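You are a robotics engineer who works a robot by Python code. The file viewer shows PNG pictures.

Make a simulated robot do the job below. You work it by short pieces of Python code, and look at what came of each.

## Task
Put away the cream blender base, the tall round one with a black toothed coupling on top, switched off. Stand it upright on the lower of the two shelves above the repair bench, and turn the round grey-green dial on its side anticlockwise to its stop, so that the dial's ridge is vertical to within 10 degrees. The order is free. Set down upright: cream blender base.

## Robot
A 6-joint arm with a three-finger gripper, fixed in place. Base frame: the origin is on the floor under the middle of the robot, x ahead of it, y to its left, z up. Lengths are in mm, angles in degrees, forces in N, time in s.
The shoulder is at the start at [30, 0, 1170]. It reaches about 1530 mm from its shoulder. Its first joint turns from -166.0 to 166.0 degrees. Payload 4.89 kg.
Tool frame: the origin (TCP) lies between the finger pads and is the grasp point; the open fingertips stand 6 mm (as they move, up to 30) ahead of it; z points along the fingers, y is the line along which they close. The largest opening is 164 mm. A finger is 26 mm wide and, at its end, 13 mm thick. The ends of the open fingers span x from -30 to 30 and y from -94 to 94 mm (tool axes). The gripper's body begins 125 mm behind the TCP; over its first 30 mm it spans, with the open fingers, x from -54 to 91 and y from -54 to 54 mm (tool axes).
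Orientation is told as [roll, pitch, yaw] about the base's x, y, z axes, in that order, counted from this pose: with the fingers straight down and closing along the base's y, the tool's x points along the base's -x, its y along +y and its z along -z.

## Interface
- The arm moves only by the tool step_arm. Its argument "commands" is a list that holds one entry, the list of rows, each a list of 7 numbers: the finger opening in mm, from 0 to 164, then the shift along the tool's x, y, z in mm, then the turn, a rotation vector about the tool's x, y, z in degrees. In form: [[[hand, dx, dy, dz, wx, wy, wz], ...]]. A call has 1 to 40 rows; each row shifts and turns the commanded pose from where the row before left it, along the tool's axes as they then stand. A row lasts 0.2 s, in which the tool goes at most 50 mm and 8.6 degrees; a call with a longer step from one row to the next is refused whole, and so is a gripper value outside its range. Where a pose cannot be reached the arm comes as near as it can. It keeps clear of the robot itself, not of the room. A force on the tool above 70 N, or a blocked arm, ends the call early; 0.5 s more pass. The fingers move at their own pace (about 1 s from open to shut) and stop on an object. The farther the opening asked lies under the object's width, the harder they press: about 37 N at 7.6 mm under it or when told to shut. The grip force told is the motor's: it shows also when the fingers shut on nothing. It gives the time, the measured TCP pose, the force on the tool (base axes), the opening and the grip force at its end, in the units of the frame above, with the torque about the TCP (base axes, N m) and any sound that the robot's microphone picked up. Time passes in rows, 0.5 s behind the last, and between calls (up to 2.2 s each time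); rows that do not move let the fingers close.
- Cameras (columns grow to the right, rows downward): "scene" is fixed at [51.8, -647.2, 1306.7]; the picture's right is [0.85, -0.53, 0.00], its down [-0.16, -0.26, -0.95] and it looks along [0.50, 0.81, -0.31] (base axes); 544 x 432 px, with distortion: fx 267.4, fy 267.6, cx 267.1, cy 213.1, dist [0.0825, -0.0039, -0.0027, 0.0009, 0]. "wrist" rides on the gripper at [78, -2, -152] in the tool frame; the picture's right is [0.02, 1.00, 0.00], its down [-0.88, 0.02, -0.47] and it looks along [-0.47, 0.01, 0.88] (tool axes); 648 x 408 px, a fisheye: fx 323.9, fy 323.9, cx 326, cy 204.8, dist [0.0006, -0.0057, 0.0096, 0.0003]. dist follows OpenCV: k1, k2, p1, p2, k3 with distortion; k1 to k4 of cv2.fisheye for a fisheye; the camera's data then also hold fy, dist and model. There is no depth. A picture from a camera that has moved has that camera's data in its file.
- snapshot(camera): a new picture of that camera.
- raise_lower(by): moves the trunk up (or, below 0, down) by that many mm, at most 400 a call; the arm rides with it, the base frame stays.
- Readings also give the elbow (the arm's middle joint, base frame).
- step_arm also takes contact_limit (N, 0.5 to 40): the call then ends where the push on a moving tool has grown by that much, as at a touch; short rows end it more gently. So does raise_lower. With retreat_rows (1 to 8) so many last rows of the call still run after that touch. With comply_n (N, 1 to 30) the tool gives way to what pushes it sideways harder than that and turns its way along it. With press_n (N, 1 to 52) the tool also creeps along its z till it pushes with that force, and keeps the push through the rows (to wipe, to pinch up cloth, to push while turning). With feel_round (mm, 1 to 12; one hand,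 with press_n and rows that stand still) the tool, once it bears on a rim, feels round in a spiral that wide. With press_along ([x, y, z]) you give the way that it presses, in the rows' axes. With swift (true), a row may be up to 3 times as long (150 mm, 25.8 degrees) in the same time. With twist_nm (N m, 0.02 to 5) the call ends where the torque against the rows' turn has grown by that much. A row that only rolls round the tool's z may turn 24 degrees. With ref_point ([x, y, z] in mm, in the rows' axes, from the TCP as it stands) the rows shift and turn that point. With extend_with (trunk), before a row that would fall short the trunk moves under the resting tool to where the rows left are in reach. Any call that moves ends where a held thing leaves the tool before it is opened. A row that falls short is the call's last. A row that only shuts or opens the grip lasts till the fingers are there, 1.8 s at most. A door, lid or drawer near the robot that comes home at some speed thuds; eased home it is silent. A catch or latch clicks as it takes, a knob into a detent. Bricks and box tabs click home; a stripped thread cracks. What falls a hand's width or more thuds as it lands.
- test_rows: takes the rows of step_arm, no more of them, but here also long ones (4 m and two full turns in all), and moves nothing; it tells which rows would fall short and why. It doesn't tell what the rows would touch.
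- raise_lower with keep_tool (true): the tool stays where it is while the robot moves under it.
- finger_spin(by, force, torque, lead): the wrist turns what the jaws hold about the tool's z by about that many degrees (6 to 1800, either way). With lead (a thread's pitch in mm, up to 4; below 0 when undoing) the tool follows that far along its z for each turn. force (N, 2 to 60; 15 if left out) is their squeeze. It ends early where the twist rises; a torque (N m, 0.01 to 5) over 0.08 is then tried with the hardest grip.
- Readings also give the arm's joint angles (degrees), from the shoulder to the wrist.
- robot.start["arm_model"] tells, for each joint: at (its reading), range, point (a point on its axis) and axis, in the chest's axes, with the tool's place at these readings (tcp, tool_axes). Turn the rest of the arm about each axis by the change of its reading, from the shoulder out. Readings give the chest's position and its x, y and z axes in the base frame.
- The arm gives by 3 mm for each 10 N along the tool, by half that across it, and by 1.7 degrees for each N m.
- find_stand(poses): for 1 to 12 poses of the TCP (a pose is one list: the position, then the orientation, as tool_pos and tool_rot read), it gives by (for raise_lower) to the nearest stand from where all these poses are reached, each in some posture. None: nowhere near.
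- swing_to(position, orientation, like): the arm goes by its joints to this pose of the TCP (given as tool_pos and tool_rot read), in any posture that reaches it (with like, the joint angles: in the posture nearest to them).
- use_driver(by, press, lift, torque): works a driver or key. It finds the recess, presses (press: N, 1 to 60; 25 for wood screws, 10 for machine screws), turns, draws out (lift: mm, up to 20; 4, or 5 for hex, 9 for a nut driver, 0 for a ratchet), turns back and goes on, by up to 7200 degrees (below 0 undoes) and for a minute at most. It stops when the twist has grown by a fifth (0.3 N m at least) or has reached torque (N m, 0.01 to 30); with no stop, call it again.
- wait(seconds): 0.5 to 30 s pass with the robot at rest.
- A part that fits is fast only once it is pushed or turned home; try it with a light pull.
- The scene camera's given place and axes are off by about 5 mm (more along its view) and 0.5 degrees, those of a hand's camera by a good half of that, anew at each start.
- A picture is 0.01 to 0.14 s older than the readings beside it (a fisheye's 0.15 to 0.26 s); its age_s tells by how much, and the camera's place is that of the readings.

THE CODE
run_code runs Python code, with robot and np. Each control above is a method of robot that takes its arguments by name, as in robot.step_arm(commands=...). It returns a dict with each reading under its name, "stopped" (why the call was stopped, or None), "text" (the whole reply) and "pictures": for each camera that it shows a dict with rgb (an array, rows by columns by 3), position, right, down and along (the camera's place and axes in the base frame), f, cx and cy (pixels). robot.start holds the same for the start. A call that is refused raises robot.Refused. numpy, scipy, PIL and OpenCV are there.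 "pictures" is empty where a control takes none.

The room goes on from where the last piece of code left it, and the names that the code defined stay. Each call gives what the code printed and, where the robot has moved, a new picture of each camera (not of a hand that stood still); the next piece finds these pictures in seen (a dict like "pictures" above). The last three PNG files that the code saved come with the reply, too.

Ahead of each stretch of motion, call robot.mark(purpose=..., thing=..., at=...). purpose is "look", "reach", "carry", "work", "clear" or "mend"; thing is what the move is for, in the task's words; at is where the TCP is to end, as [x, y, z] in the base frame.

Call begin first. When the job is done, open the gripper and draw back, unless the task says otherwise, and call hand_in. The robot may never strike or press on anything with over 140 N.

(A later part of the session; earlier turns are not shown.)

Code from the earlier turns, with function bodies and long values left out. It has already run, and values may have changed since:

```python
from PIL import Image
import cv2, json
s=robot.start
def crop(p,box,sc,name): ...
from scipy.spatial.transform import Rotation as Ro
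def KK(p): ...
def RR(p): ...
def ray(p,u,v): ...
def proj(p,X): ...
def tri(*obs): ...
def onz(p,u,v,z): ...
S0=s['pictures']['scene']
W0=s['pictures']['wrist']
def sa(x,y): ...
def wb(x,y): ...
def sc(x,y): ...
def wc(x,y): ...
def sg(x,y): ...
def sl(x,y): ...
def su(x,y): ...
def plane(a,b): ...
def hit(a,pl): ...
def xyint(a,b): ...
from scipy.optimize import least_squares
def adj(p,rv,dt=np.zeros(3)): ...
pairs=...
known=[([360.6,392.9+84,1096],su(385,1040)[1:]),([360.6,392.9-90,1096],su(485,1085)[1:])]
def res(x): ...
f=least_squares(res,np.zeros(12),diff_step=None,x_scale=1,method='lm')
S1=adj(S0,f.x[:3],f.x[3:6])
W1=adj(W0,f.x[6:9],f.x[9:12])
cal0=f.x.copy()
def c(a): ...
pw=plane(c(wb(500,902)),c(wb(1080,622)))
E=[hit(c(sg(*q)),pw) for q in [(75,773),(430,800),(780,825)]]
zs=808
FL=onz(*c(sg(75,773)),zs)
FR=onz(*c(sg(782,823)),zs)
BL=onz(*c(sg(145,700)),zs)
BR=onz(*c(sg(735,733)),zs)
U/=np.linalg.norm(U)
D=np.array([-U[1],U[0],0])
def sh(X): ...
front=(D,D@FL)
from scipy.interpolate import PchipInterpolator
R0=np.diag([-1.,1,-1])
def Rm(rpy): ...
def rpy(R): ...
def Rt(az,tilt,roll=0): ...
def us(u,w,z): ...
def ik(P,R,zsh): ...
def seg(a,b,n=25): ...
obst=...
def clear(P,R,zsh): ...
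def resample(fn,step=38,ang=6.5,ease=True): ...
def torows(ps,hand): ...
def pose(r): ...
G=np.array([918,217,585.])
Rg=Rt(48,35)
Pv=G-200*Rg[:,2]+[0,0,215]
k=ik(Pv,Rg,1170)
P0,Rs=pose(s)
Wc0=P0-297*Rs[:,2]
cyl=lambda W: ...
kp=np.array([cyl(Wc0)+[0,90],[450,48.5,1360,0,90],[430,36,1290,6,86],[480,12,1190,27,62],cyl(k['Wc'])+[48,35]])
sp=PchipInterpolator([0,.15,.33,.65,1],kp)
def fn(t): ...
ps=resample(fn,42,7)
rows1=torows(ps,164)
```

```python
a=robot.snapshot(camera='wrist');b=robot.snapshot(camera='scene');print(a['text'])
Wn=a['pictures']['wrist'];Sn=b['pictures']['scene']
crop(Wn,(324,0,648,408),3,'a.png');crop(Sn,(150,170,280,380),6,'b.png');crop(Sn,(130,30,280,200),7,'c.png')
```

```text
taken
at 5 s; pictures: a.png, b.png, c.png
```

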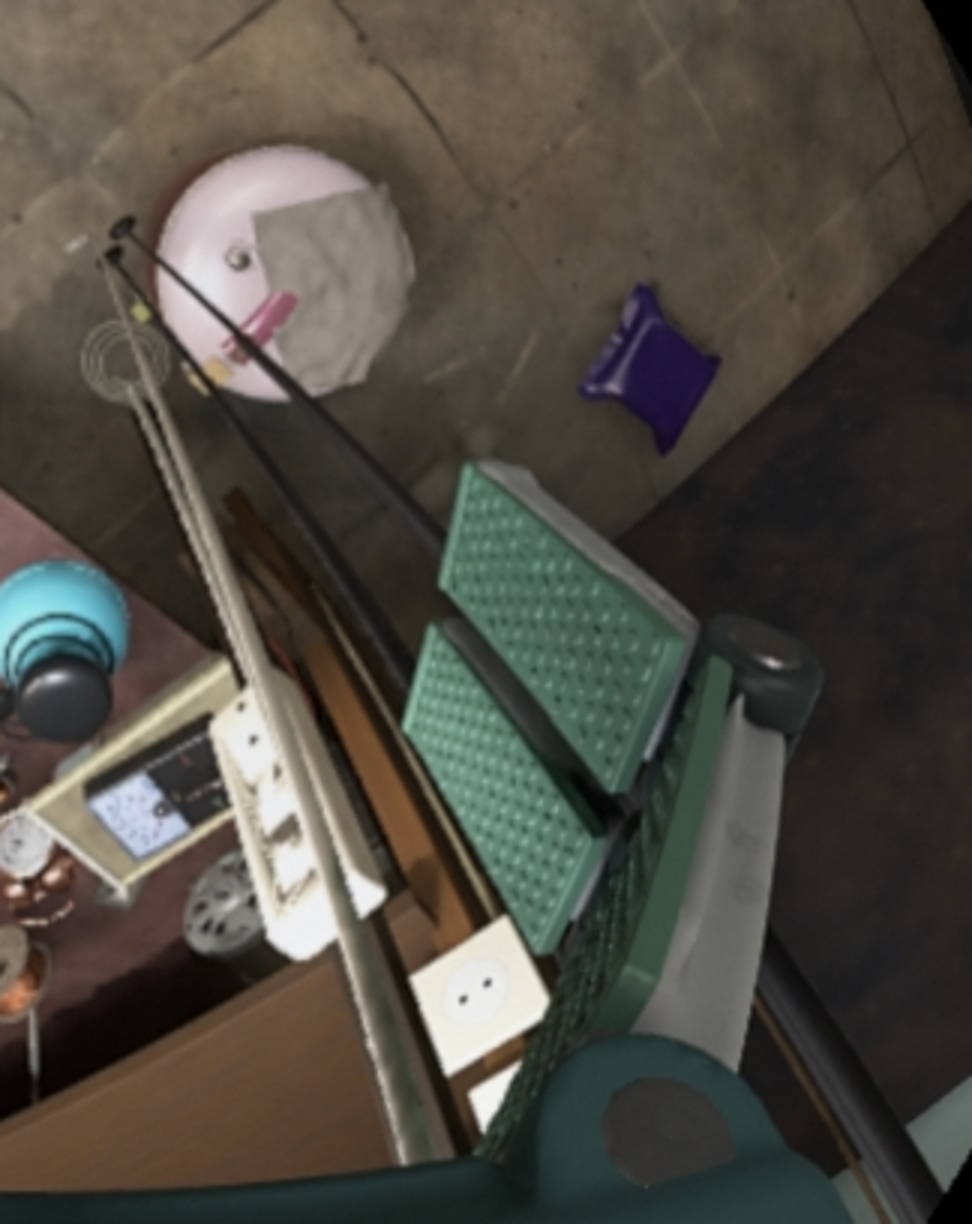

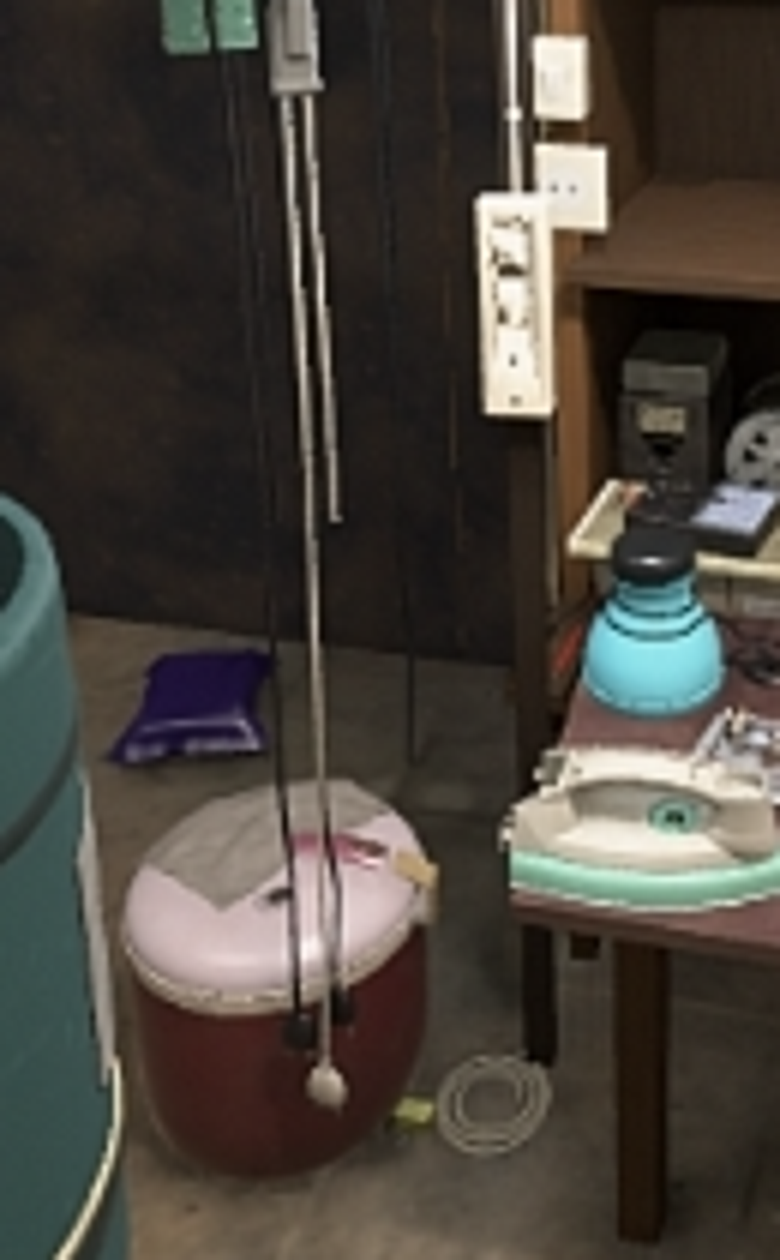

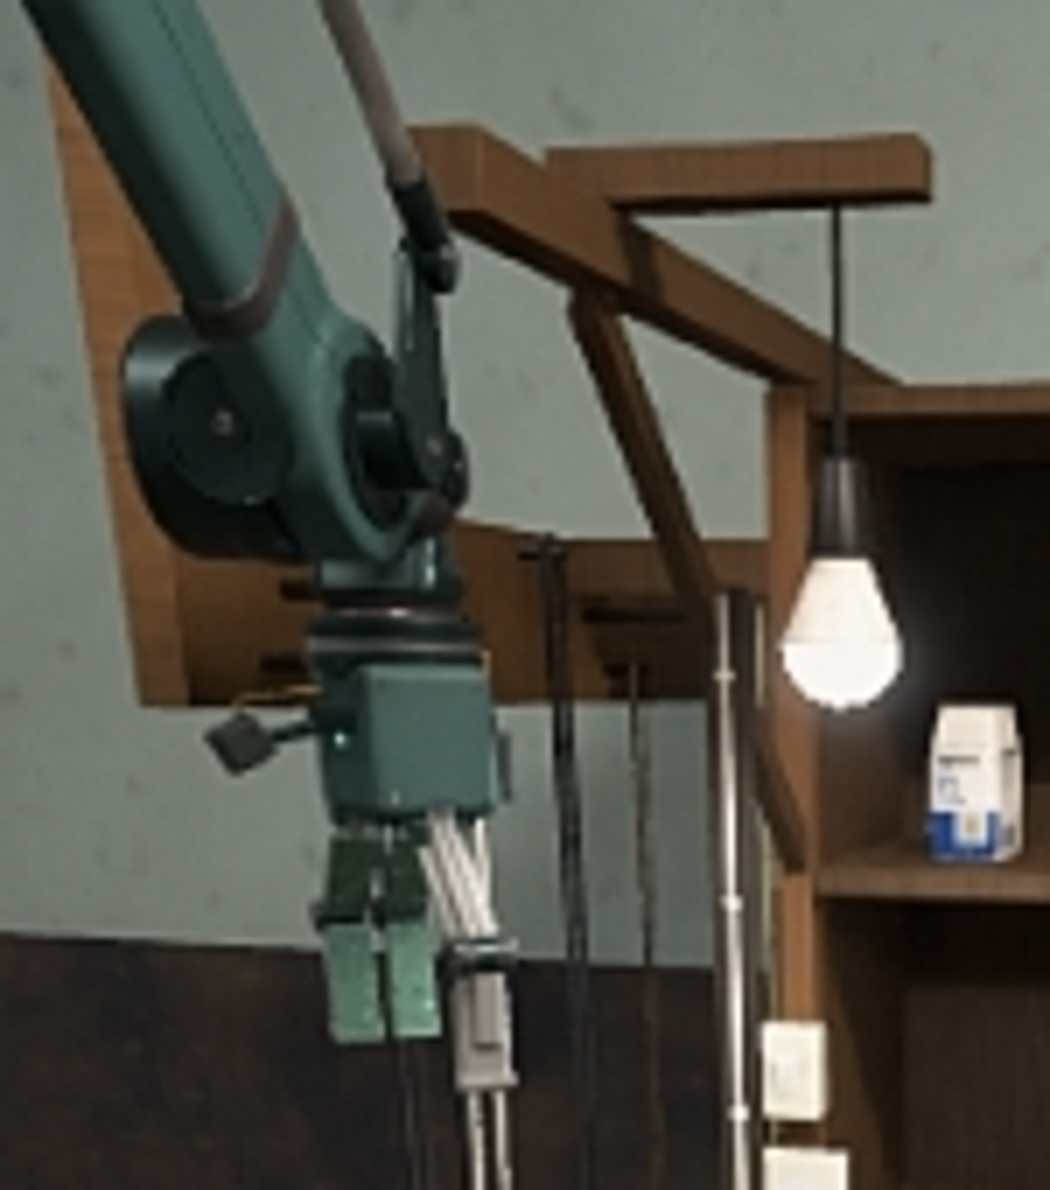

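```python
Rg=Rt(55,35)
Pv=G-200*Rg[:,2]+[0,0,213];k=ik(Pv,Rg,1170);print(Pv,k['j'],k['Wc'])
kp=np.array([cyl(Wc0)+[0,90],[450,49.3,1368,0,90],[430,36,1290,6,86],[490,13,1195,30,62],cyl(k['Wc'])+[55,35]])
sp=PchipInterpolator([0,.15,.33,.65,1],kp)
ps=resample(fn,40,7)
for P,R in ps[::3]: print(P,*clear(P,R,1170))
rows1=torows(ps,164);t=robot.test_rows(commands=[rows1])['text'];print(t)
if t.startswith('every'):
    robot.mark(purpose='reach',thing='cream blender base',at=G.tolist())
    r=robot.step_arm(commands=[rows1]);print(r['text'])
```

```text
[824.   82.8 912.7] [ 10.1  42.7 162.7  52.3  69.8 -75.1] [ 684.5 -116.5 1083.1]
[ 360.6  392.9 1101.7] [-49.9   0.5 131.7   0.   90.   49.9] [(4, 'rod', 'beam'), (7, 'f2', 'cordw'), (93, 'wr', 'brace')]
[ 323.5  337.9 1066.5] [-49.   -2.7 136.8  -0.   90.   49. ] [(48, 'f2', 'cordw'), (65, 'wr', 'beam'), (158, 'wr', 'brace')]
[ 385.4  266.8 1003.5] [-38.1   3.5 147.5  -1.7  87.3  33.3] [(73, 'f2', 'cordw'), (118, 'wr', 'beam'), (136, 'wr', 'bulb')]
[476.1 215.8 960.6] [-27.4  11.3 155.8  -2.6  79.5  14.1] [(120, 'wr', 'bulb'), (135, 'f2', 'cordw'), (148, 'fore', 'beam')]
[585.2 190.2 939.8] [-17.4  19.  160.8   3.2  67.5  -8.2] [(135, 'wr', 'bulb'), (152, 'fore', 'beam'), (202, 'f2', 'cordw')]
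[693.6 160.1 922. ] [ -5.8  28.7 164.8  21.1  60.  -37.7] [(186, 'fore', 'beam'), (210, 'wr', 'bulb'), (264, 'f2', 'strip')]
[795.  110.  913.3] [  6.   39.1 164.1  44.9  65.  -67. ] [(232, 'upper', 'beam'), (303, 'fore', 'bulb'), (310, 'upper', 'cross')]
every row is in reach
t: 11.4
tool_pos: [826.3, 84.2, 911.2]
tool_rot: [-0.1, -55.2, 55.1]
ft_force: [0.6, -0.6, 0.1]
ft_torque: [-0.03, -0.02, -0.04]
gripper_width: 163.5
grasp_force: 0.0
joint angles: [10.0, 42.9, 0.0, 162.7, 52.5, 69.7, -75.2]
elbow: [428.0, -73.6, 1603.3]
joints allow a turn about the tool's z of: [240.0, -90.0]
trunk travel left (down, up): [-217.0, 173.0]
chest position: [-0.8, 0.7, 1169.9]
chest axes: [[1.0, -0.0001, 0.0002], [0.0001, 1.0, -0.0001], [-0.0002, 0.0001, 1.0]]
at 11 s; pictures: scene, wrist
```

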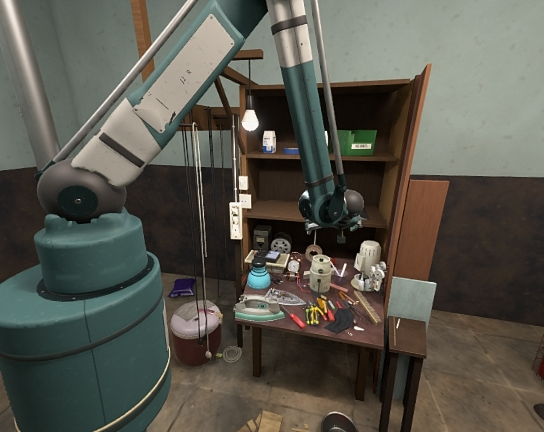

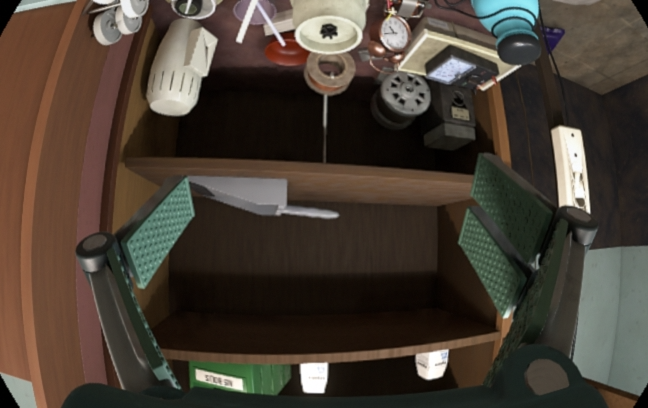

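```python
def snap(cam='wrist',n=1):
    ps_=[robot.snapshot(camera=cam)['pictures'][cam] for _ in range(n)]
    p=dict(ps_[-1]);p['rgb']=np.mean([q['rgb'] for q in ps_],0).round().astype(np.uint8);return p
def flip(p):
    q=dict(p);q['rgb']=p['rgb'][::-1,::-1].copy();q['right']=-np.array(p['right']);q['down']=-np.array(p['down']);q['cx']=647-p['cx'];q['cy']=407-p['cy'];return q
def gam(p,g=.6): q=dict(p);q['rgb']=((p['rgb']/255.)**g*255).astype(np.uint8);return q
WA=flip(snap());SA=snap('scene');print(WA['position'],WA['along'])
r=robot.raise_lower(by=-213);print(r['text'])
WB=flip(snap());print(WB['position'],WB['along'])
crop(gam(WA),(0,0,648,408),2,'a.png');crop(WB,(0,0,648,408),2,'b.png');crop(WB,(220,150,420,408),5,'c.png')
```

```text
[730.6 -55.7 935.3] [ 0.6  0.8 -0.1]
t: 14.5
tool_pos: [827.8, 82.6, 700.2]
tool_rot: [-0.2, -55.0, 55.0]
ft_force: [-0.7, -0.4, -0.3]
ft_torque: [0.03, 0.01, 0.01]
gripper_width: 163.5
grasp_force: 0.0
joint angles: [10.0, 42.8, 0.0, 162.6, 52.3, 69.6, -75.1]
elbow: [425.1, -69.4, 1391.0]
trunk travel left (down, up): [-4.0, 386.0]
chest position: [0.7, 0.6, 956.6]
chest axes: [[1.0, 0.0, 0.0], [0.0, 1.0, 0.0], [0.0, 0.0, 1.0]]
[730.3 -56.7 722.4] [ 0.6  0.8 -0.1]
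at 14 s; pictures: scene, wrist, a.png, b.png, c.png
```

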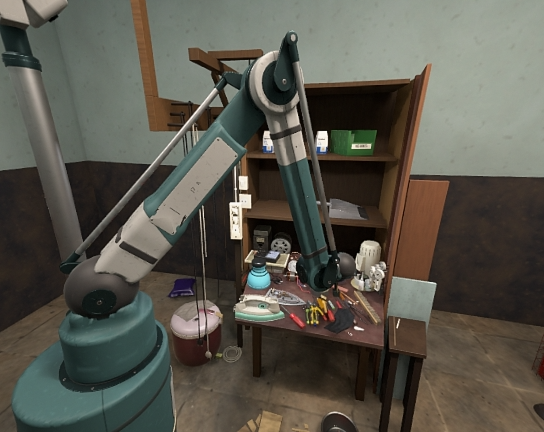

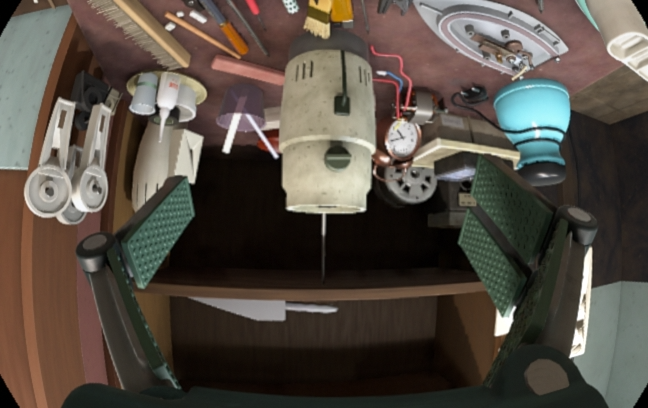

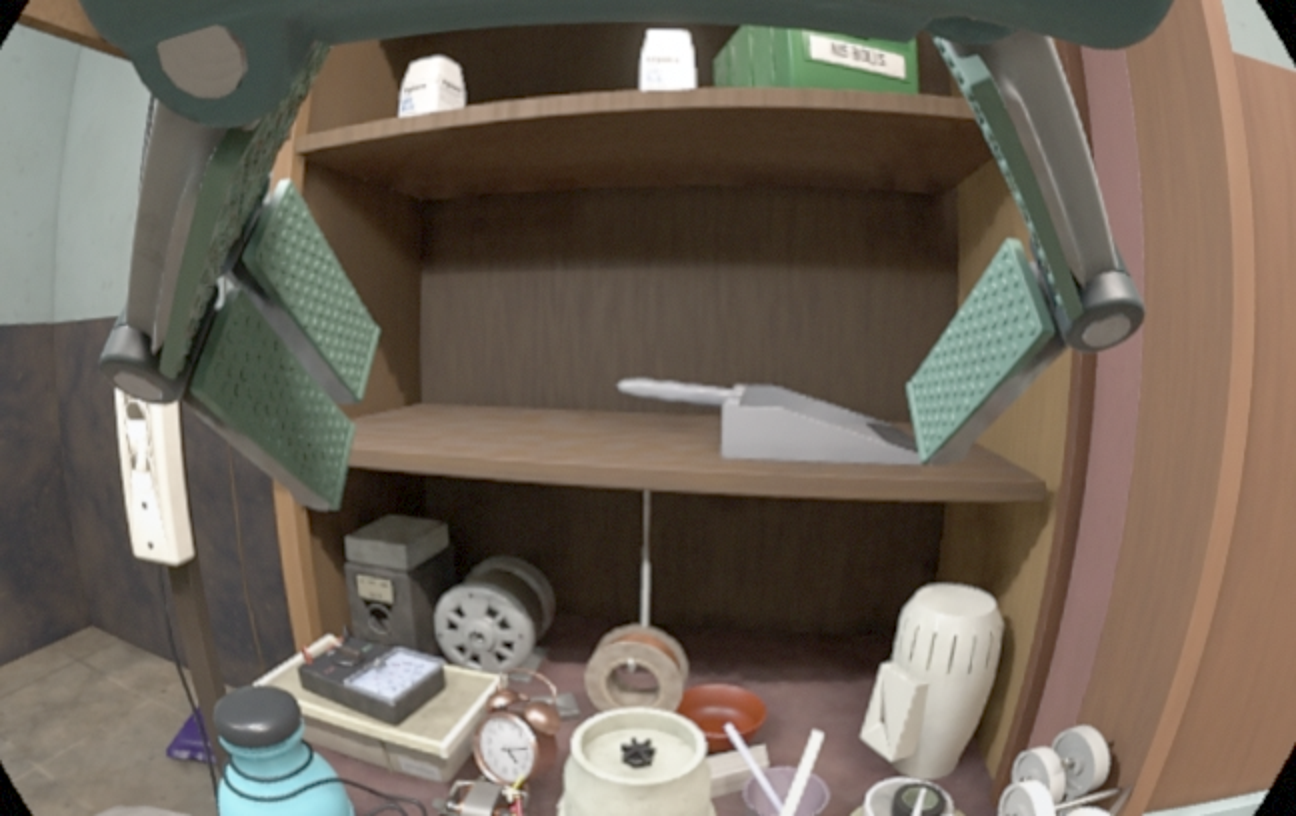

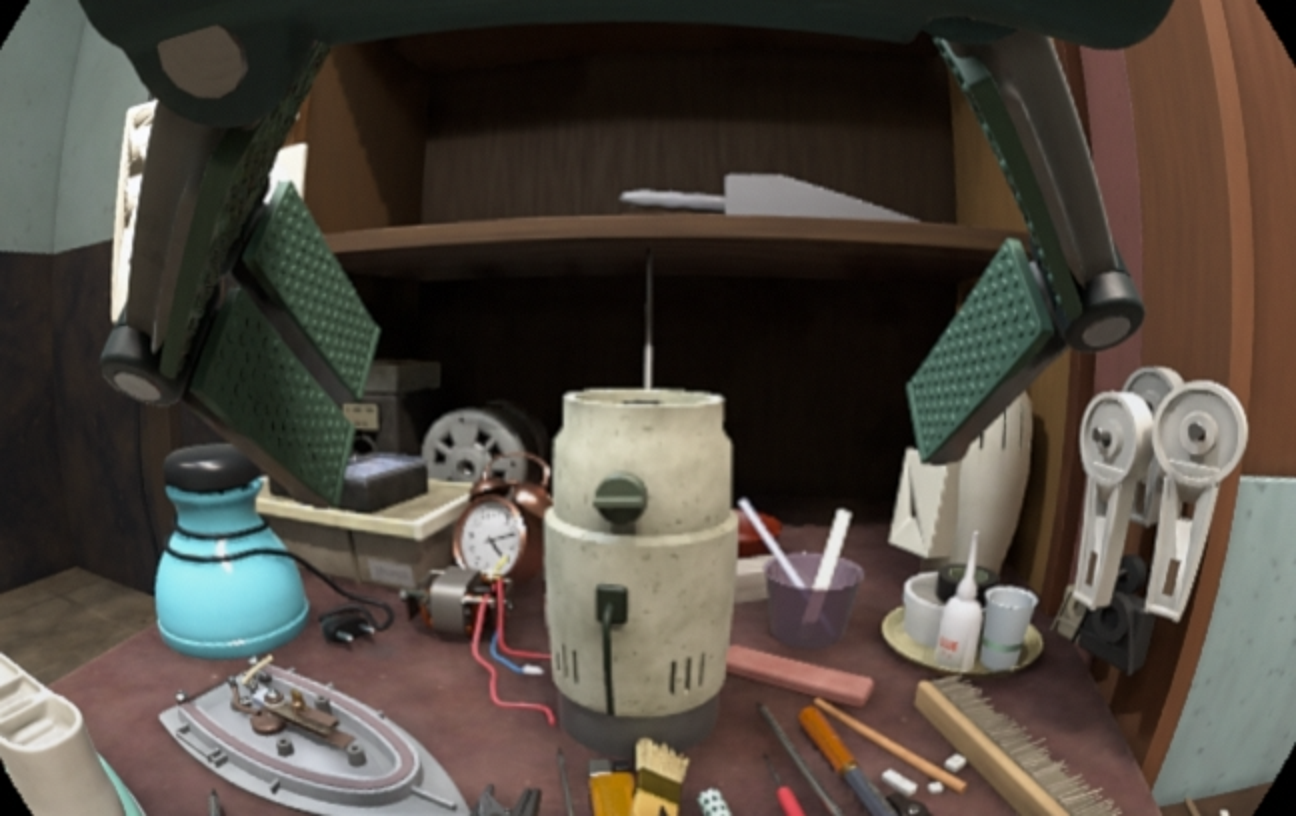

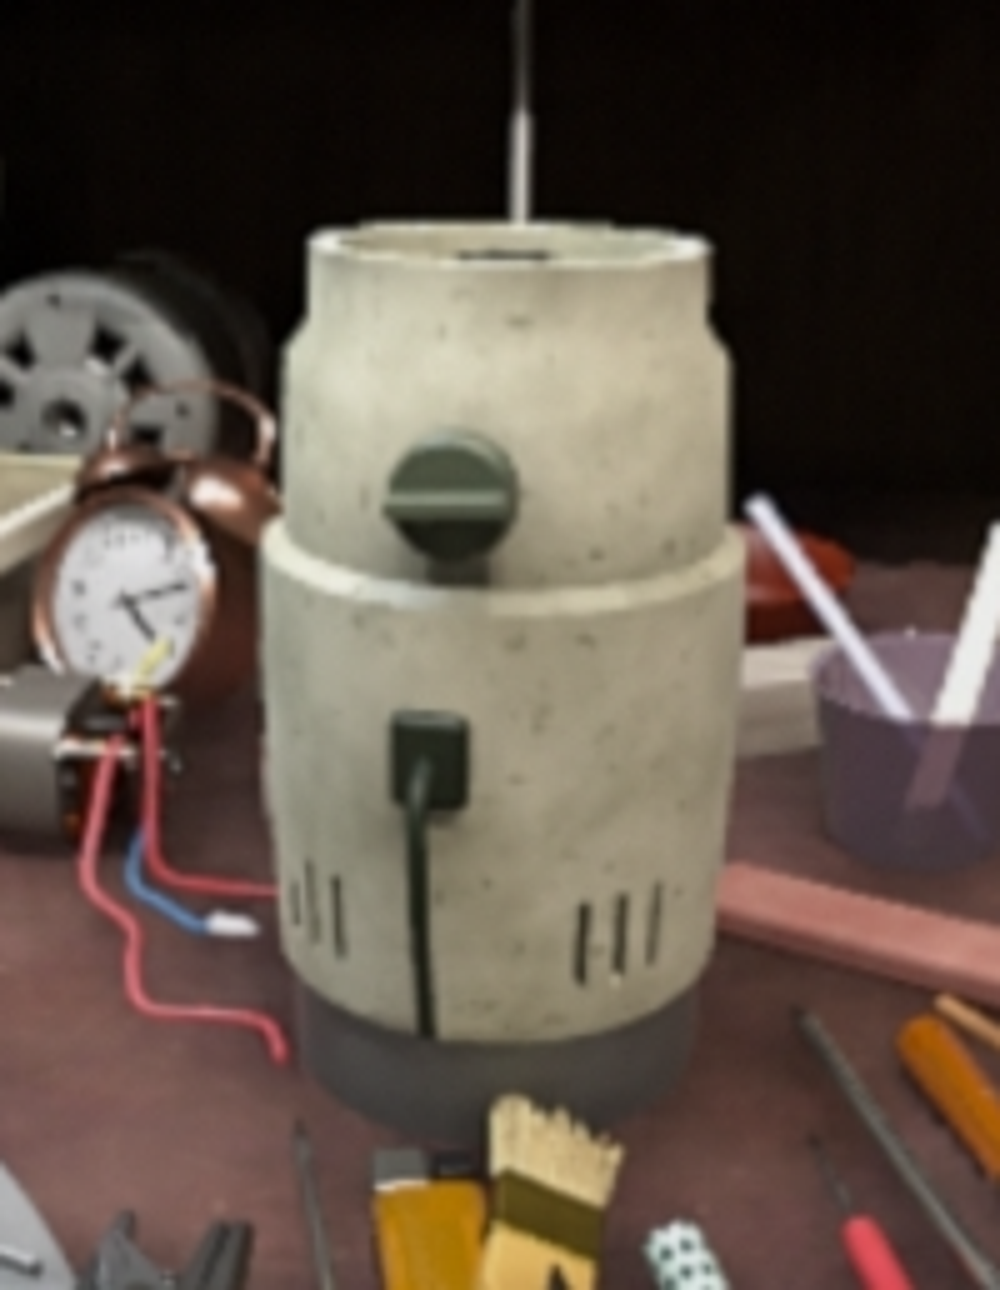

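```python
def A2(x,y): return ((x+.5)/2-.5,(y+.5)/2-.5)
def B5(x,y): return (220+(x+.5)/5-.5,150+(y+.5)/5-.5)
print('cam by command',Pv-[0,0,213]+Rg@[78,-2,-152])
cams={'S':S0,'W0':W0,'A':flip(WA),'B':flip(WB)}
def F(uv): return (647-uv[0],407-uv[1])
pts={
'coupling':dict(S=sa(608,477)[1:],W0=wb(379,571)[1:],A=F(A2(637,749))),
'clock':dict(S=sa(443,515)[1:],W0=wb(686,447)[1:],A=F(A2(505,749)),B=F(B5(124,600))),
'spool':dict(S=sa(562,437)[1:],W0=wb(645,615)[1:],A=F(A2(635,680))),
'stick':dict(W0=wb(530,629)[1:],A=F(A2(728,726)),B=F(B5(754,499))),
'stick2':dict(S=sa(753,502)[1:],W0=wb(469,666)[1:],A=F(A2(818,733)),B=F(A2(844,512))),
'handle':dict(S=sg(393,708)[1:],A=F(A2(617,385)),B=F(A2(620,198))),
'pan_top':dict(A=F(A2(723,402)),B=F(A2(726,174))),
'ridge':dict(S=sa(603,548)[1:],B=F(B5(445,500)),W0=(220+19.5-.5,245+50-.5)),
'wire_end':dict(W0=wb(513,372)[1:],B=F(B5(232,923)),S=sa(507,635)[1:]),
'meter':dict(S=sa(242,358)[1:],A=F(A2(374,589)),B=F(A2(361,416))),
'shelfFR':dict(S=sg(782,823)[1:],A=F(A2(1046,483))),
'shelfBL':dict(S=sg(145,700)[1:],A=F(A2(421,403))),
'upFL':dict(S=sg(85,490)[1:],A=F(A2(299,153))),
'pan_bot':dict(S=sg(497,787)[1:],A=F(A2(722,457))),
'stripscrew':dict(S=sa(96,342)[1:],A=F(A2(150,545))),
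}
del pts['meter']['B']
for i,(a,b) in enumerate(pairs):
    if i in (2,3,6,8,9,10,11,12,13): pts['p%d'%i]=dict(S=a[1:],W0=b[1:])
def mk(x): return {n:(adj(p,x[:3],x[3:6]) if n=='S' else adj(p,x[6:9],x[9:12])) for n,p in cams.items()}
def res(x):
    C=mk(x);r=[]
    for n,o in pts.items():
        X,_=tri(*[(C[k],)+tuple(uv) for k,uv in o.items()])
        for k,uv in o.items(): r+=list((proj(C[k],X)[0]-uv)/.6)
    for X,uv in known: r+=list((proj(C['S'],X)[0]-uv)/.7)
    return np.r_[r,x[:3]/.5,x[3:6]/5,x[6:9]/.3,x[9:]/3]
f=least_squares(res,cal0,diff_step=1e-3,loss='soft_l1');print(np.round(f.x,2).tolist());C=mk(f.x);cal1=f.x.copy()
for n,o in pts.items():
    X,e=tri(*[(C[k],)+tuple(uv) for k,uv in o.items()]);print(n,X,e,sh(X))
```

```text
cam by command [728.6 -57.  723. ]
[-0.04, 0.64, 0.15, -0.37, 4.87, -1.02, 0.16, 0.18, 0.15, -0.55, -1.02, -4.57]
coupling [917.  217.1 677.6] [1.0, 2.4, 2.5] [ 454.3 -216.8  677.6]
clock [907.8 420.7 548.7] [2.0, 1.2, 1.2, 1.9] [304.6 -78.5 548.7]
spool [1031.9  393.3  607.1] [2.4, 1.6, 1.8] [412.2 -10.8 607.1]
stick [1073.9  303.   586.6] [0.3, 0.8, 0.6] [505.5 -45.4 586.6]
stick2 [1137.2  248.7  577.9] [1.4, 0.7, 1.4, 0.7] [588.7 -39.6 577.9]
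handle [1112.7  553.1  868.6] [1.9, 2.9, 1.6] [357.2 159.7 868.6]
pan_top [1127.7  392.1  868. ] [0.3, 0.3] [481.1  55.8 868. ]
ridge [877.1 174.8 645.9] [1.9, 0.7, 2.6] [ 455.7 -275.   645.9]
wire_end [883.4 292.2 497.5] [0.4, 0.4, 0.6] [ 377.6 -187.   497.5]
meter [849.2 689.  624.5] [1.2, 1.2] [ 74.3  71.1 624.5]
shelfFR [1269.2  128.2  819.5] [0.2, 0.2] [767.3 -32.4 819.5]
shelfBL [981.4 921.1 816.3] [3.4, 3.4] [  5.1 329.  816.3]
upFL [ 770.5  694.3 1136.3] [0.2, 0.2] [  14.6   19.4 1136.3]
pan_bot [1093.7  352.6  826.1] [0.2, 0.2] [484.7   3.7 826.1]
stripscrew [612.  541.8 750.9] [0.5, 0.5] [   9.1 -200.4  750.9]
p2 [792.5 172.7 498.4] [0.1, 0.1] [ 397.  -335.9  498.4]
p3 [673.4  48.9 510.4] [0.2, 0.2] [ 399.4 -507.7  510.4]
p6 [869.6 -63.9 499.6] [1.5, 1.5] [ 618.2 -450.   499.6]
p8 [749.5 707.5 886.9] [0.1, 0.1] [ -9.6  14.1 886.9]
p9 [427.7 456.7 173.2] [0.1, 0.1] [ -62.1 -390.5  173.2]
p10 [370.8 515.4 219.6] [0.3, 0.3] [-143.8 -388.8  219.6]
p11 [402.2 503.8 241.9] [0.3, 0.3] [-113.4 -374.9  241.9]
p12 [569.8 560.6  -3.4] [0.0, 0.0] [ -34.1 -216.7   -3.4]
p13 [496.8 573.4  17.9] [0.4, 0.4] [ -95.  -258.9   17.9]
at 14 s; pictures: none, as the robot has not moved
```

```python
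def mk(x):
    C={'S':adj(S0,x[:3],x[3:6])}
    for i,n in enumerate(['W0','A','B']): C[n]=adj(cams[n],x[6:9]+x[12+6*i:15+6*i],x[9:12]+x[15+6*i:18+6*i])
    return C
def res(x):
    C=mk(x);r=[]
    for n,o in pts.items():
        X,_=tri(*[(C[k],)+tuple(uv) for k,uv in o.items()])
        for k,uv in o.items(): r+=list((proj(C[k],X)[0]-uv)/.5)
    for X,uv in known: r+=list((proj(C['S'],X)[0]-uv)/.7)
    return np.r_[r,x[:3]/.5,x[3:6]/5,x[6:9]/.3,x[9:12]/3,x[12:]/np.tile([.12]*3+[1.]*3,3)]
f=least_squares(res,np.r_[cal1,np.ones(18)*.01],loss='soft_l1');print(np.round(f.x,2).tolist());C=mk(f.x);cal2=f.x.copy()
for n,o in list(pts.items())[:15]:
    X,e=tri(*[(C[k],)+tuple(uv) for k,uv in o.items()]);print(n,X,e,sh(X))
for nm,(A_,B_) in {'raw':(WA,WB),'cal':(flip(C['A']),flip(C['B']))}.items():
    pB=plane((B_,)+A2(340,232),(B_,)+A2(1000,227))
    print(nm,'top edge',[sh(hit((A_,)+A2(*q),pB)) for q in [(355,449),(700,468),(1040,483)]])
    pB=plane((B_,)+A2(340,252),(B_,)+A2(990,248))
    print(nm,'bot edge',[sh(hit((A_,)+A2(*q),pB)) for q in [(355,468),(700,492),(1040,500)]])
    print(nm,'rim front',tri((A_,)+A2(638,787),(B_,)+B5(510,267)),'rim L',tri((A_,)+A2(571,745),(B_,)+B5(308,243))[0],'R',tri((A_,)+A2(707,745),(B_,)+B5(711,246))[0])
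Ac,Bc=flip(C['A']),flip(C['B'])
def circ(c,r,z): a=np.linspace(0,2*np.pi,90);return np.c_[c[0]+r*np.cos(a),c[1]+r*np.sin(a),np.full(90,z)]
def overlay(p,box,sc,name,curves):
    im=np.array(Image.fromarray(p['rgb']).crop(box).resize(((box[2]-box[0])*sc,(box[3]-box[1])*sc),Image.BICUBIC))
    for cu in curves:
        for uv in (proj(p,cu)-box[:2]+.5)*sc-.5: cv2.circle(im,tuple(int(round(q)) for q in uv),1,(255,0,255),-1)
    Image.fromarray(im).save(name)
cb=np.array([917,217.])
def sil(p,uv,cb):
    o,d=ray(p,*uv);t=(cb-o[:2])@d[:2]/(d[:2]@d[:2]);X=o+t*d;n=np.array([d[1],-d[0]])/np.linalg.norm(d[:2]);return round((X[:2]-cb)@n,1),round(X[2],1)
for l,rr in [((308,260),(711,260)),((283,365),(732,365)),((280,500),(730,500)),((262,560),(745,560)),((264,740),(737,740)),((281,930),(715,940)),((303,1030),(697,1030))]: print(sil(Bc,B5(*l),cb),sil(Bc,B5(*rr),cb))
cur=[circ(cb,42,683),circ(cb,52,618),circ(cb,53,522),circ(cb,50,495)]
overlay(Bc,(220,150,420,408),5,'a.png',cur);overlay(Ac,(260,330,380,408),8,'b.png',cur);overlay(C['W0'],(220,245,300,345),10,'c.png',cur)
```

```text
[-0.01, 0.72, 0.05, -1.38, 5.45, 0.73, 0.08, 0.09, 0.12, -0.89, -0.89, -2.88, -0.02, -0.01, -0.01, 0.04, 0.03, -0.3, 0.08, 0.01, 0.01, 0.16, -0.78, 0.14, -0.03, 0.02, 0.02, -0.3, 0.57, -0.09]
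coupling [917.3 216.  678.9] [1.0, 2.1, 2.2] [ 455.3 -217.4  678.9]
clock [908.6 418.9 550.5] [1.7, 1.0, 1.1, 1.1] [306.4 -79.3 550.5]
spool [1032.2  391.6  608.5] [2.6, 1.4, 2.0] [413.5 -11.7 608.5]
stick [1073.6  301.4  588.7] [0.4, 1.1, 0.8] [506.4 -46.7 588.7]
stick2 [1136.6  247.3  580.1] [1.2, 0.3, 0.7, 0.8] [589.2 -41.  580.1]
handle [1112.8  551.   869.2] [1.3, 1.9, 1.0] [358.7 158.2 869.2]
pan_top [1124.9  387.5  868. ] [0.4, 0.4] [482.3  50.5 868. ]
ridge [877.6 173.8 647.5] [2.1, 0.6, 2.7] [ 456.7 -275.4  647.5]
wire_end [884.1 290.8 499.8] [0.5, 0.7, 0.3] [ 379.1 -187.5  499.8]
meter [851.4 689.1 624.2] [1.4, 1.4] [ 75.8  72.7 624.2]
shelfFR [1273.8  130.2  818.7] [0.4, 0.4] [769.1 -27.7 818.7]
shelfBL [984.3 923.1 815.5] [3.1, 3.1] [  5.7 332.5 815.5]
upFL [ 772.6  696.7 1135.6] [0.1, 0.1] [  14.4   22.7 1135.6]
pan_bot [1099.2  357.3  824.4] [0.5, 0.5] [485.3  11.  824.4]
stripscrew [614.1 542.8 750. ] [0.4, 0.4] [   9.9 -198.2  750. ]
raw top edge [array([130.4, -14.2, 818. ]), array([467.4,  -5.5, 820.5]), array([767.8, -15.1, 819.5])]
raw bot edge [array([127.7, -12.3, 798.2]), array([468.4,  -9. , 800.4]), array([774.1,  -6.7, 802.3])]
raw rim front (array([897. , 184.4, 686.8]), [0.2, 0.2]) rim L [885.2 240.8 686.2] R [955.2 194.8 686.9]
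cal top edge [array([135.1, -23.8, 817.1]), array([468.1, -14.3, 818.8]), array([765.6, -23. , 817.3])]
cal bot edge [array([132.4, -22. , 797.5]), array([469.1, -17.9, 799. ]), array([771.8, -14.8, 800.2])]
cal rim front (array([893.6, 179.1, 687. ]), [0.2, 0.2]) rim L [881.8 234.9 686.5] R [951.  189.4 687. ]
(np.float64(-39.5), np.float64(682.9)) (np.float64(44.0), np.float64(684.3))
(np.float64(-44.7), np.float64(661.1)) (np.float64(49.1), np.float64(662.7))
(np.float64(-45.7), np.float64(632.1)) (np.float64(49.9), np.float64(633.9))
(np.float64(-49.7), np.float64(619.1)) (np.float64(53.7), np.float64(621.0))
(np.float64(-50.3), np.float64(577.3)) (np.float64(54.3), np.float64(579.5))
(np.float64(-48.1), np.float64(528.2)) (np.float64(52.6), np.float64(527.9))
(np.float64(-44.0), np.float64(499.3)) (np.float64(50.0), np.float64(501.9))
at 14 s; pictures: a.png, b.png, c.png
```

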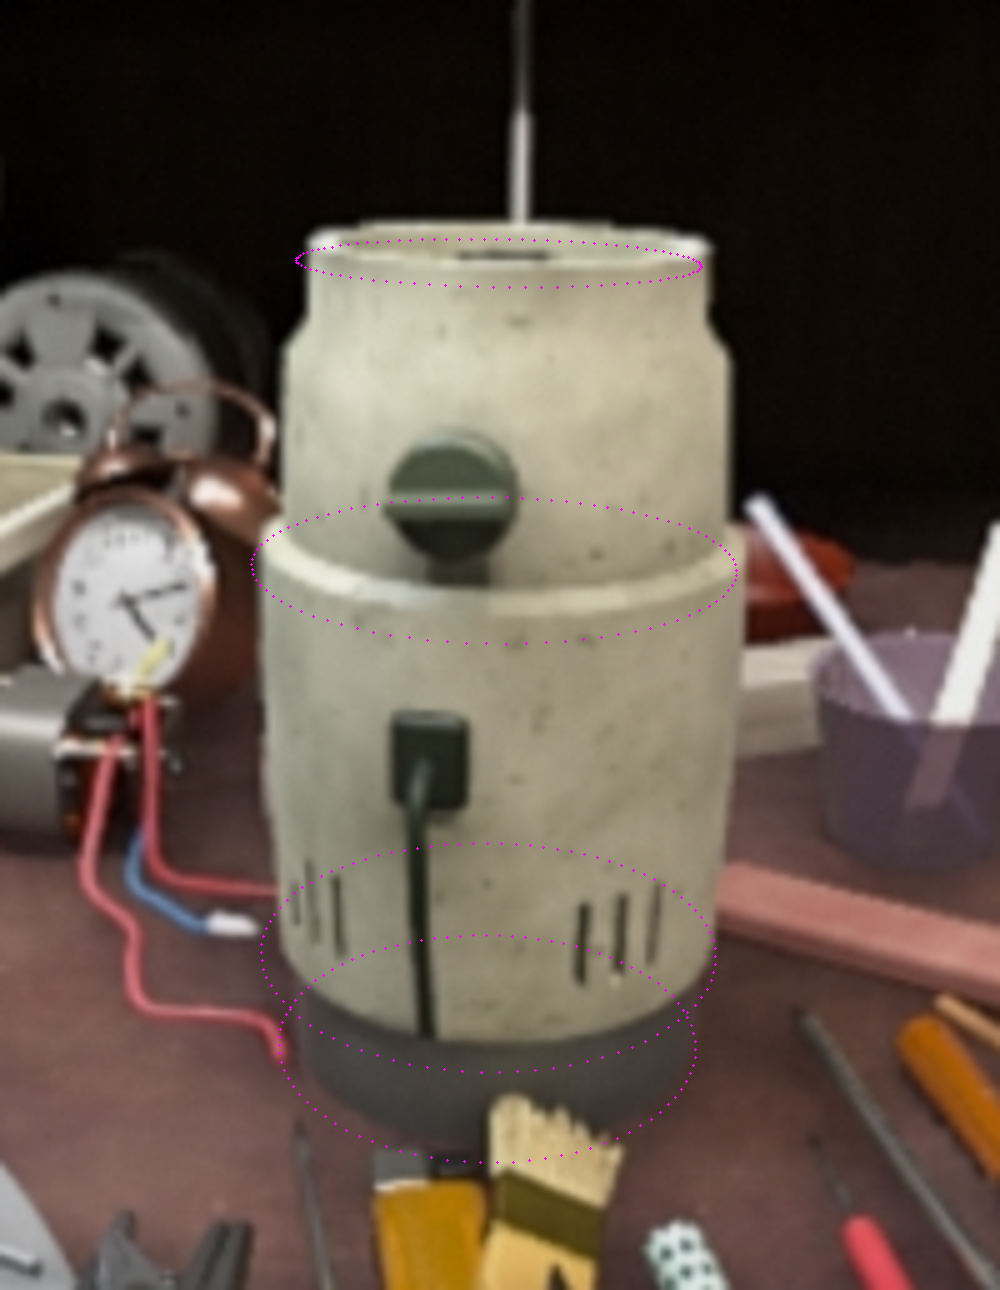

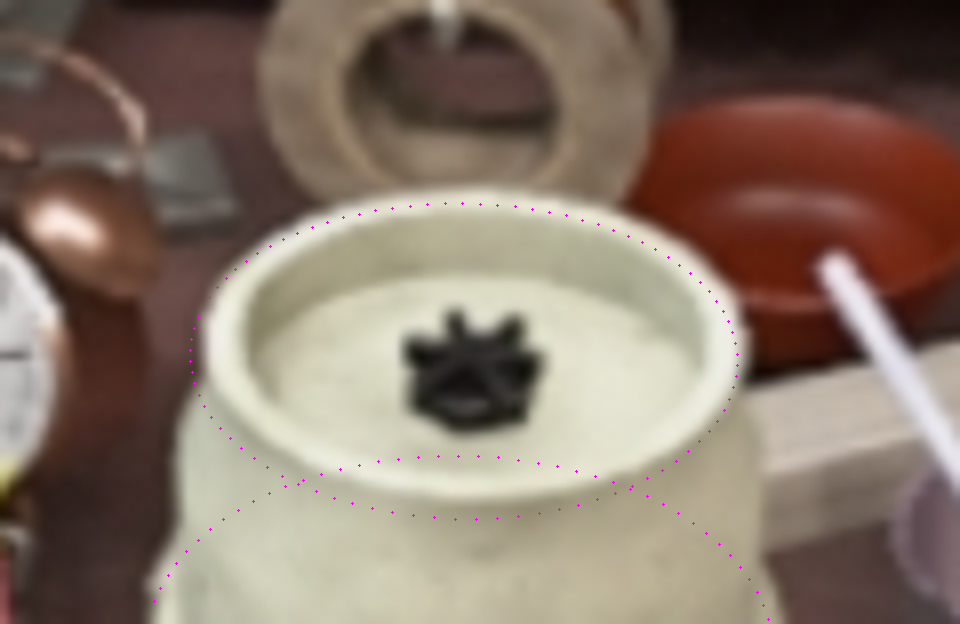

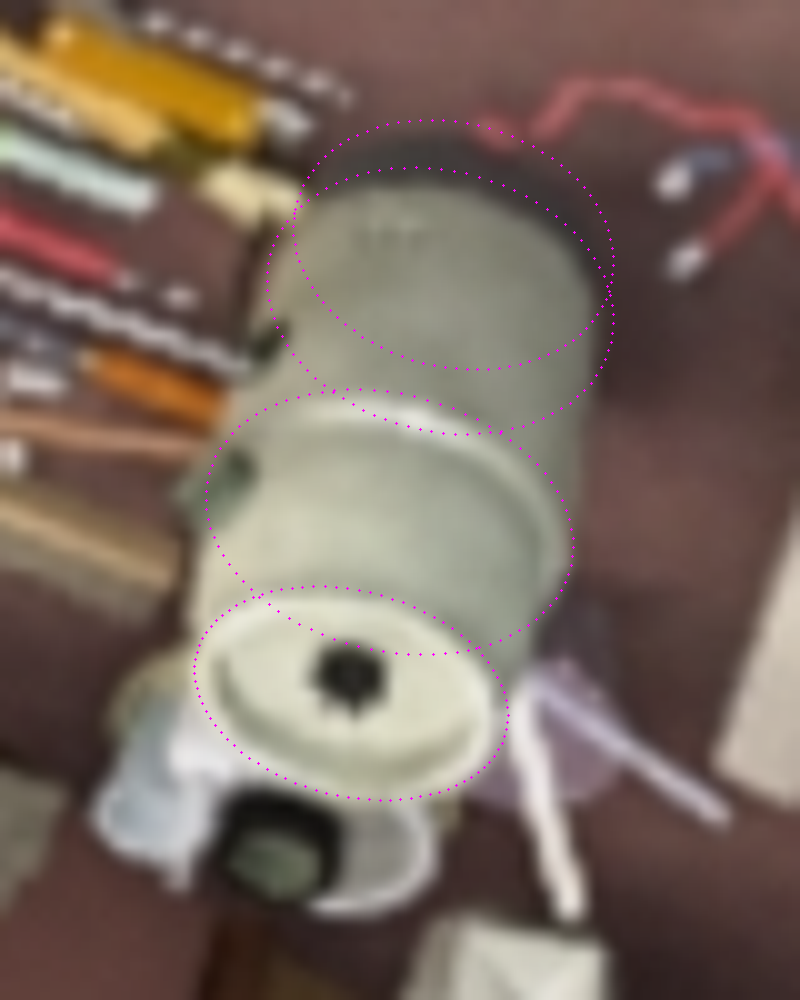

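```python
# wrist camera in the tool frame (flipped picture)
WT=dict(W0);P_,R_=pose(s)
WT['position']=np.array([78,-2,-152.])
for k_ in ('right','down','along'): WT[k_]=R_.T@W0[k_]
WT=flip(WT)
print('single pad',[hit((WT,)+A2(*q),(np.array([0,1,0.]),-81.75)) for q in [(907,385),(922,460),(1052,325),(1012,240)]])
print('double pads',[hit((WT,)+A2(*q),(np.array([0,1,0.]),81.75)) for q in [(379,329),(360,398),(245,256),(289,182),(354,428),(338,508),(192,385),(237,283)]])
print('link face',[hit((WT,)+A2(*q),(np.array([1,0,0.]),13)) for q in [(1068,315),(938,45),(1105,328)]])
G=np.array([918,214.5,588])-3*Rg[:,2]
def line(a,b):
    rv=Ro.from_matrix(a[1].T@b[1]).as_rotvec()
    return lambda t:(a[0]+(b[0]-a[0])*t,a[1]@Ro.from_rotvec(rv*t).as_matrix())
def campose(p):
    Rtool=RR(p)@RR(WT).T;u_,_,v_=np.linalg.svd(Rtool);Rtool=u_@v_;return p['position']-Rtool@WT['position'],Rtool
for p in (WA,WB,flip(snap())):
    P,R=campose(p);print(P,rpy(R))
print(G)
```

```text
single pad [array([-18.7, -81.8,  11.5]), array([  7. , -81.8,  10.6]), array([ 10.2, -81.8, -62.5]), array([-14.6, -81.8, -60. ])]
double pads [array([-30.1,  81.8,   2.5]), array([-5.4, 81.8,  1.9]), array([ -1.4,  81.8, -66.2]), array([-26.2,  81.8, -63.6]), array([ 4. , 81.8,  2.6]), array([28. , 81.8,  3.2]), array([ 29.6,  81.8, -66.5]), array([  4.9,  81.8, -65.1])]
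link face [array([ 13. , -80.2, -69.8]), array([  13. ,  -34. , -118.3]), array([ 13. , -92. , -66.9])]
[826.1  84.1 912.4] [ -0.2 -55.1  55.1]
[826.   82.9 698.9] [ -0.2 -54.9  55. ]
[826.   82.9 698.9] [ -0.2 -54.9  55. ]
[916.6 212.5 589.7]
at 14 s; pictures: none, as the robot has not moved
```

```python
G=np.array([919,214,590])+6*Rg[:,2]
cur=(Pv-[0,0,213.3],Rg)
rows=torows(resample(line(cur,(G,Rg)),28),150)
t=robot.test_rows(commands=[rows])['text'];print(t)
if t.startswith('every'):
    robot.mark(purpose='reach',thing='cream blender base',at=G.tolist())
    r=robot.step_arm(commands=[rows]);print(r['text']);print(G)
    WC=flip(snap());P,R=campose(WC);print(P,rpy(R));crop(WC,(0,0,648,408),2,'a.png')
```

```text
every row is in reach
t: 16.8
tool_pos: [925.7, 217.7, 583.9]
tool_rot: [-0.2, -55.0, 55.0]
ft_force: [0.2, 0.2, -0.1]
ft_torque: [0.02, 0.01, 0.02]
gripper_width: 149.5
grasp_force: 0.1
joint angles: [-1.4, 57.1, 0.0, 163.2, 49.0, 60.8, -67.1]
elbow: [529.4, 12.8, 1277.3]
joints allow a turn about the tool's z of: [240.0, -100.0]
trunk travel left (down, up): [-4.0, 386.0]
chest position: [0.7, 0.6, 956.5]
chest axes: [[1.0, 0.0, 0.0], [0.0, 1.0, 0.0], [0.0, 0.0, 1.0]]
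[921.8 218.  586.6]
[925.  217.9 584.9] [ -0.2 -55.   55. ]
at 17 s; pictures: scene, wrist, a.png
```

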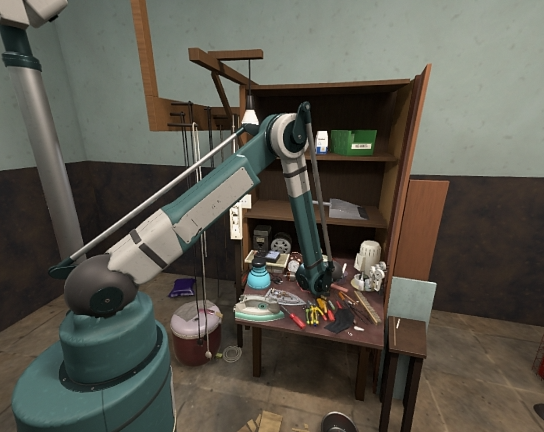

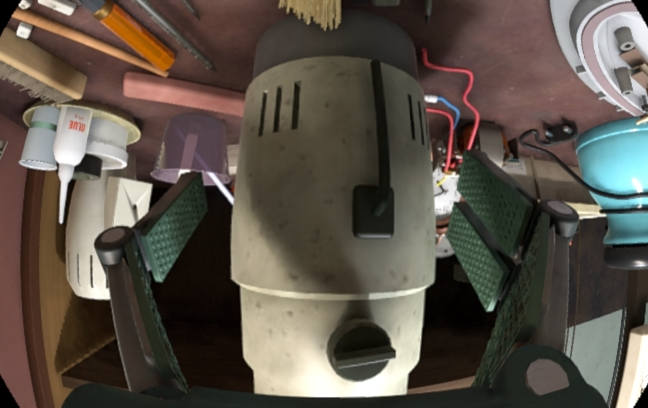

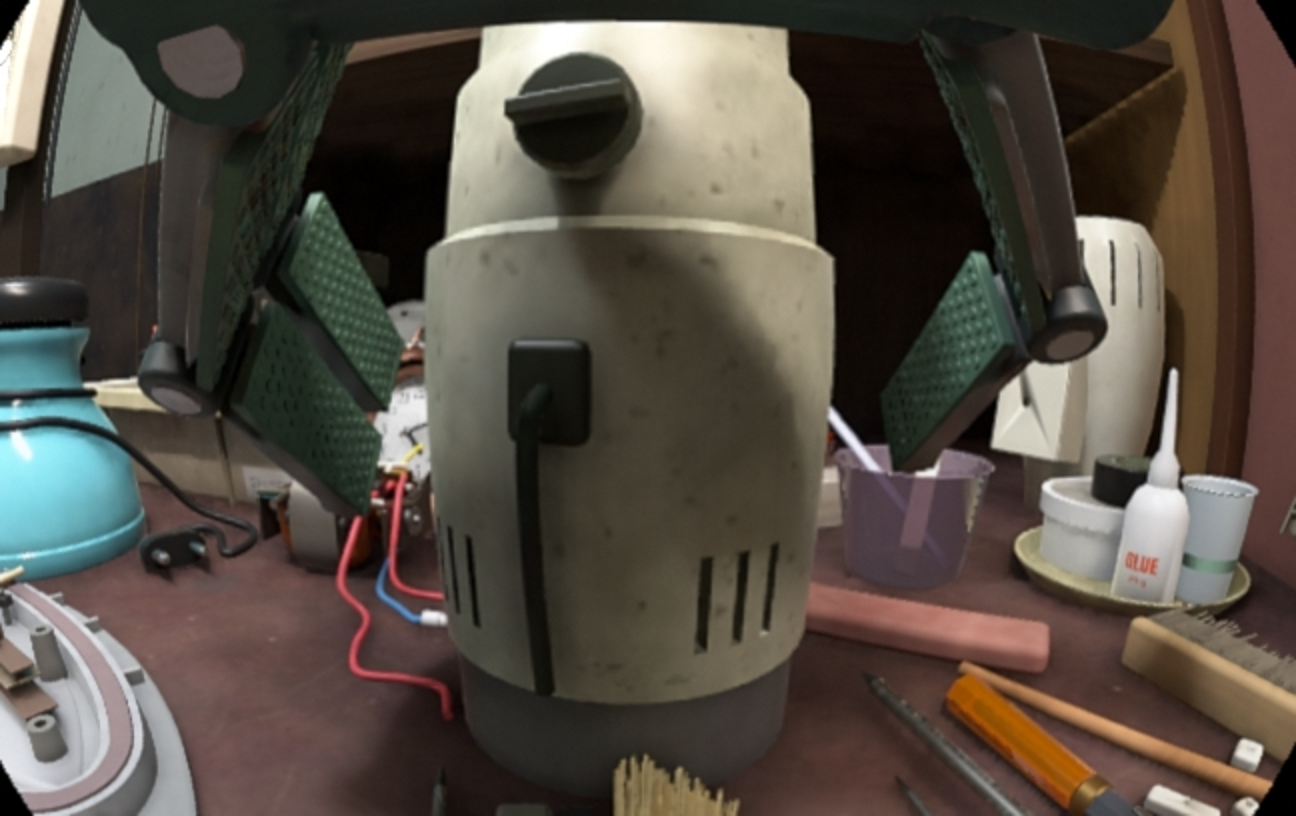

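```python
r=robot.step_arm(commands=[[[80,0,0,0,0,0,0],[80,0,0,0,0,0,0]]]);print(r['text'])
WD=flip(snap());PD,RD=campose(WD);print(PD,rpy(RD))
crop(gam(WC),(235,10,345,110),10,'a.png');crop(gam(WB),(285,225,335,275),20,'b.png');crop(gam(WD),(235,10,345,110),10,'c.png')
```

```text
t: 18.2
tool_pos: [924.1, 218.0, 584.9]
tool_rot: [-0.2, -55.0, 54.9]
ft_force: [-0.3, -0.8, 1.5]
mean force: [-0.39, 0.11, 0.2]
ft_torque: [0.04, 0.02, 0.1]
gripper_width: 97.1
grasp_force: 36.9
joint angles: [-1.5, 57.1, 0.0, 163.3, 48.9, 60.7, -67.0]
elbow: [525.9, 12.3, 1279.2]
joints allow a turn about the tool's z of: [240.0, -100.0]
trunk travel left (down, up): [-4.0, 386.0]
chest position: [0.7, 0.6, 956.5]
chest axes: [[1.0, 0.0, 0.0], [0.0, 1.0, 0.0], [0.0, 0.0, 1.0]]
[925.2 218.8 584.8] [ -0.1 -55.   55. ]
at 18 s; pictures: scene, wrist, a.png, b.png, c.png
```

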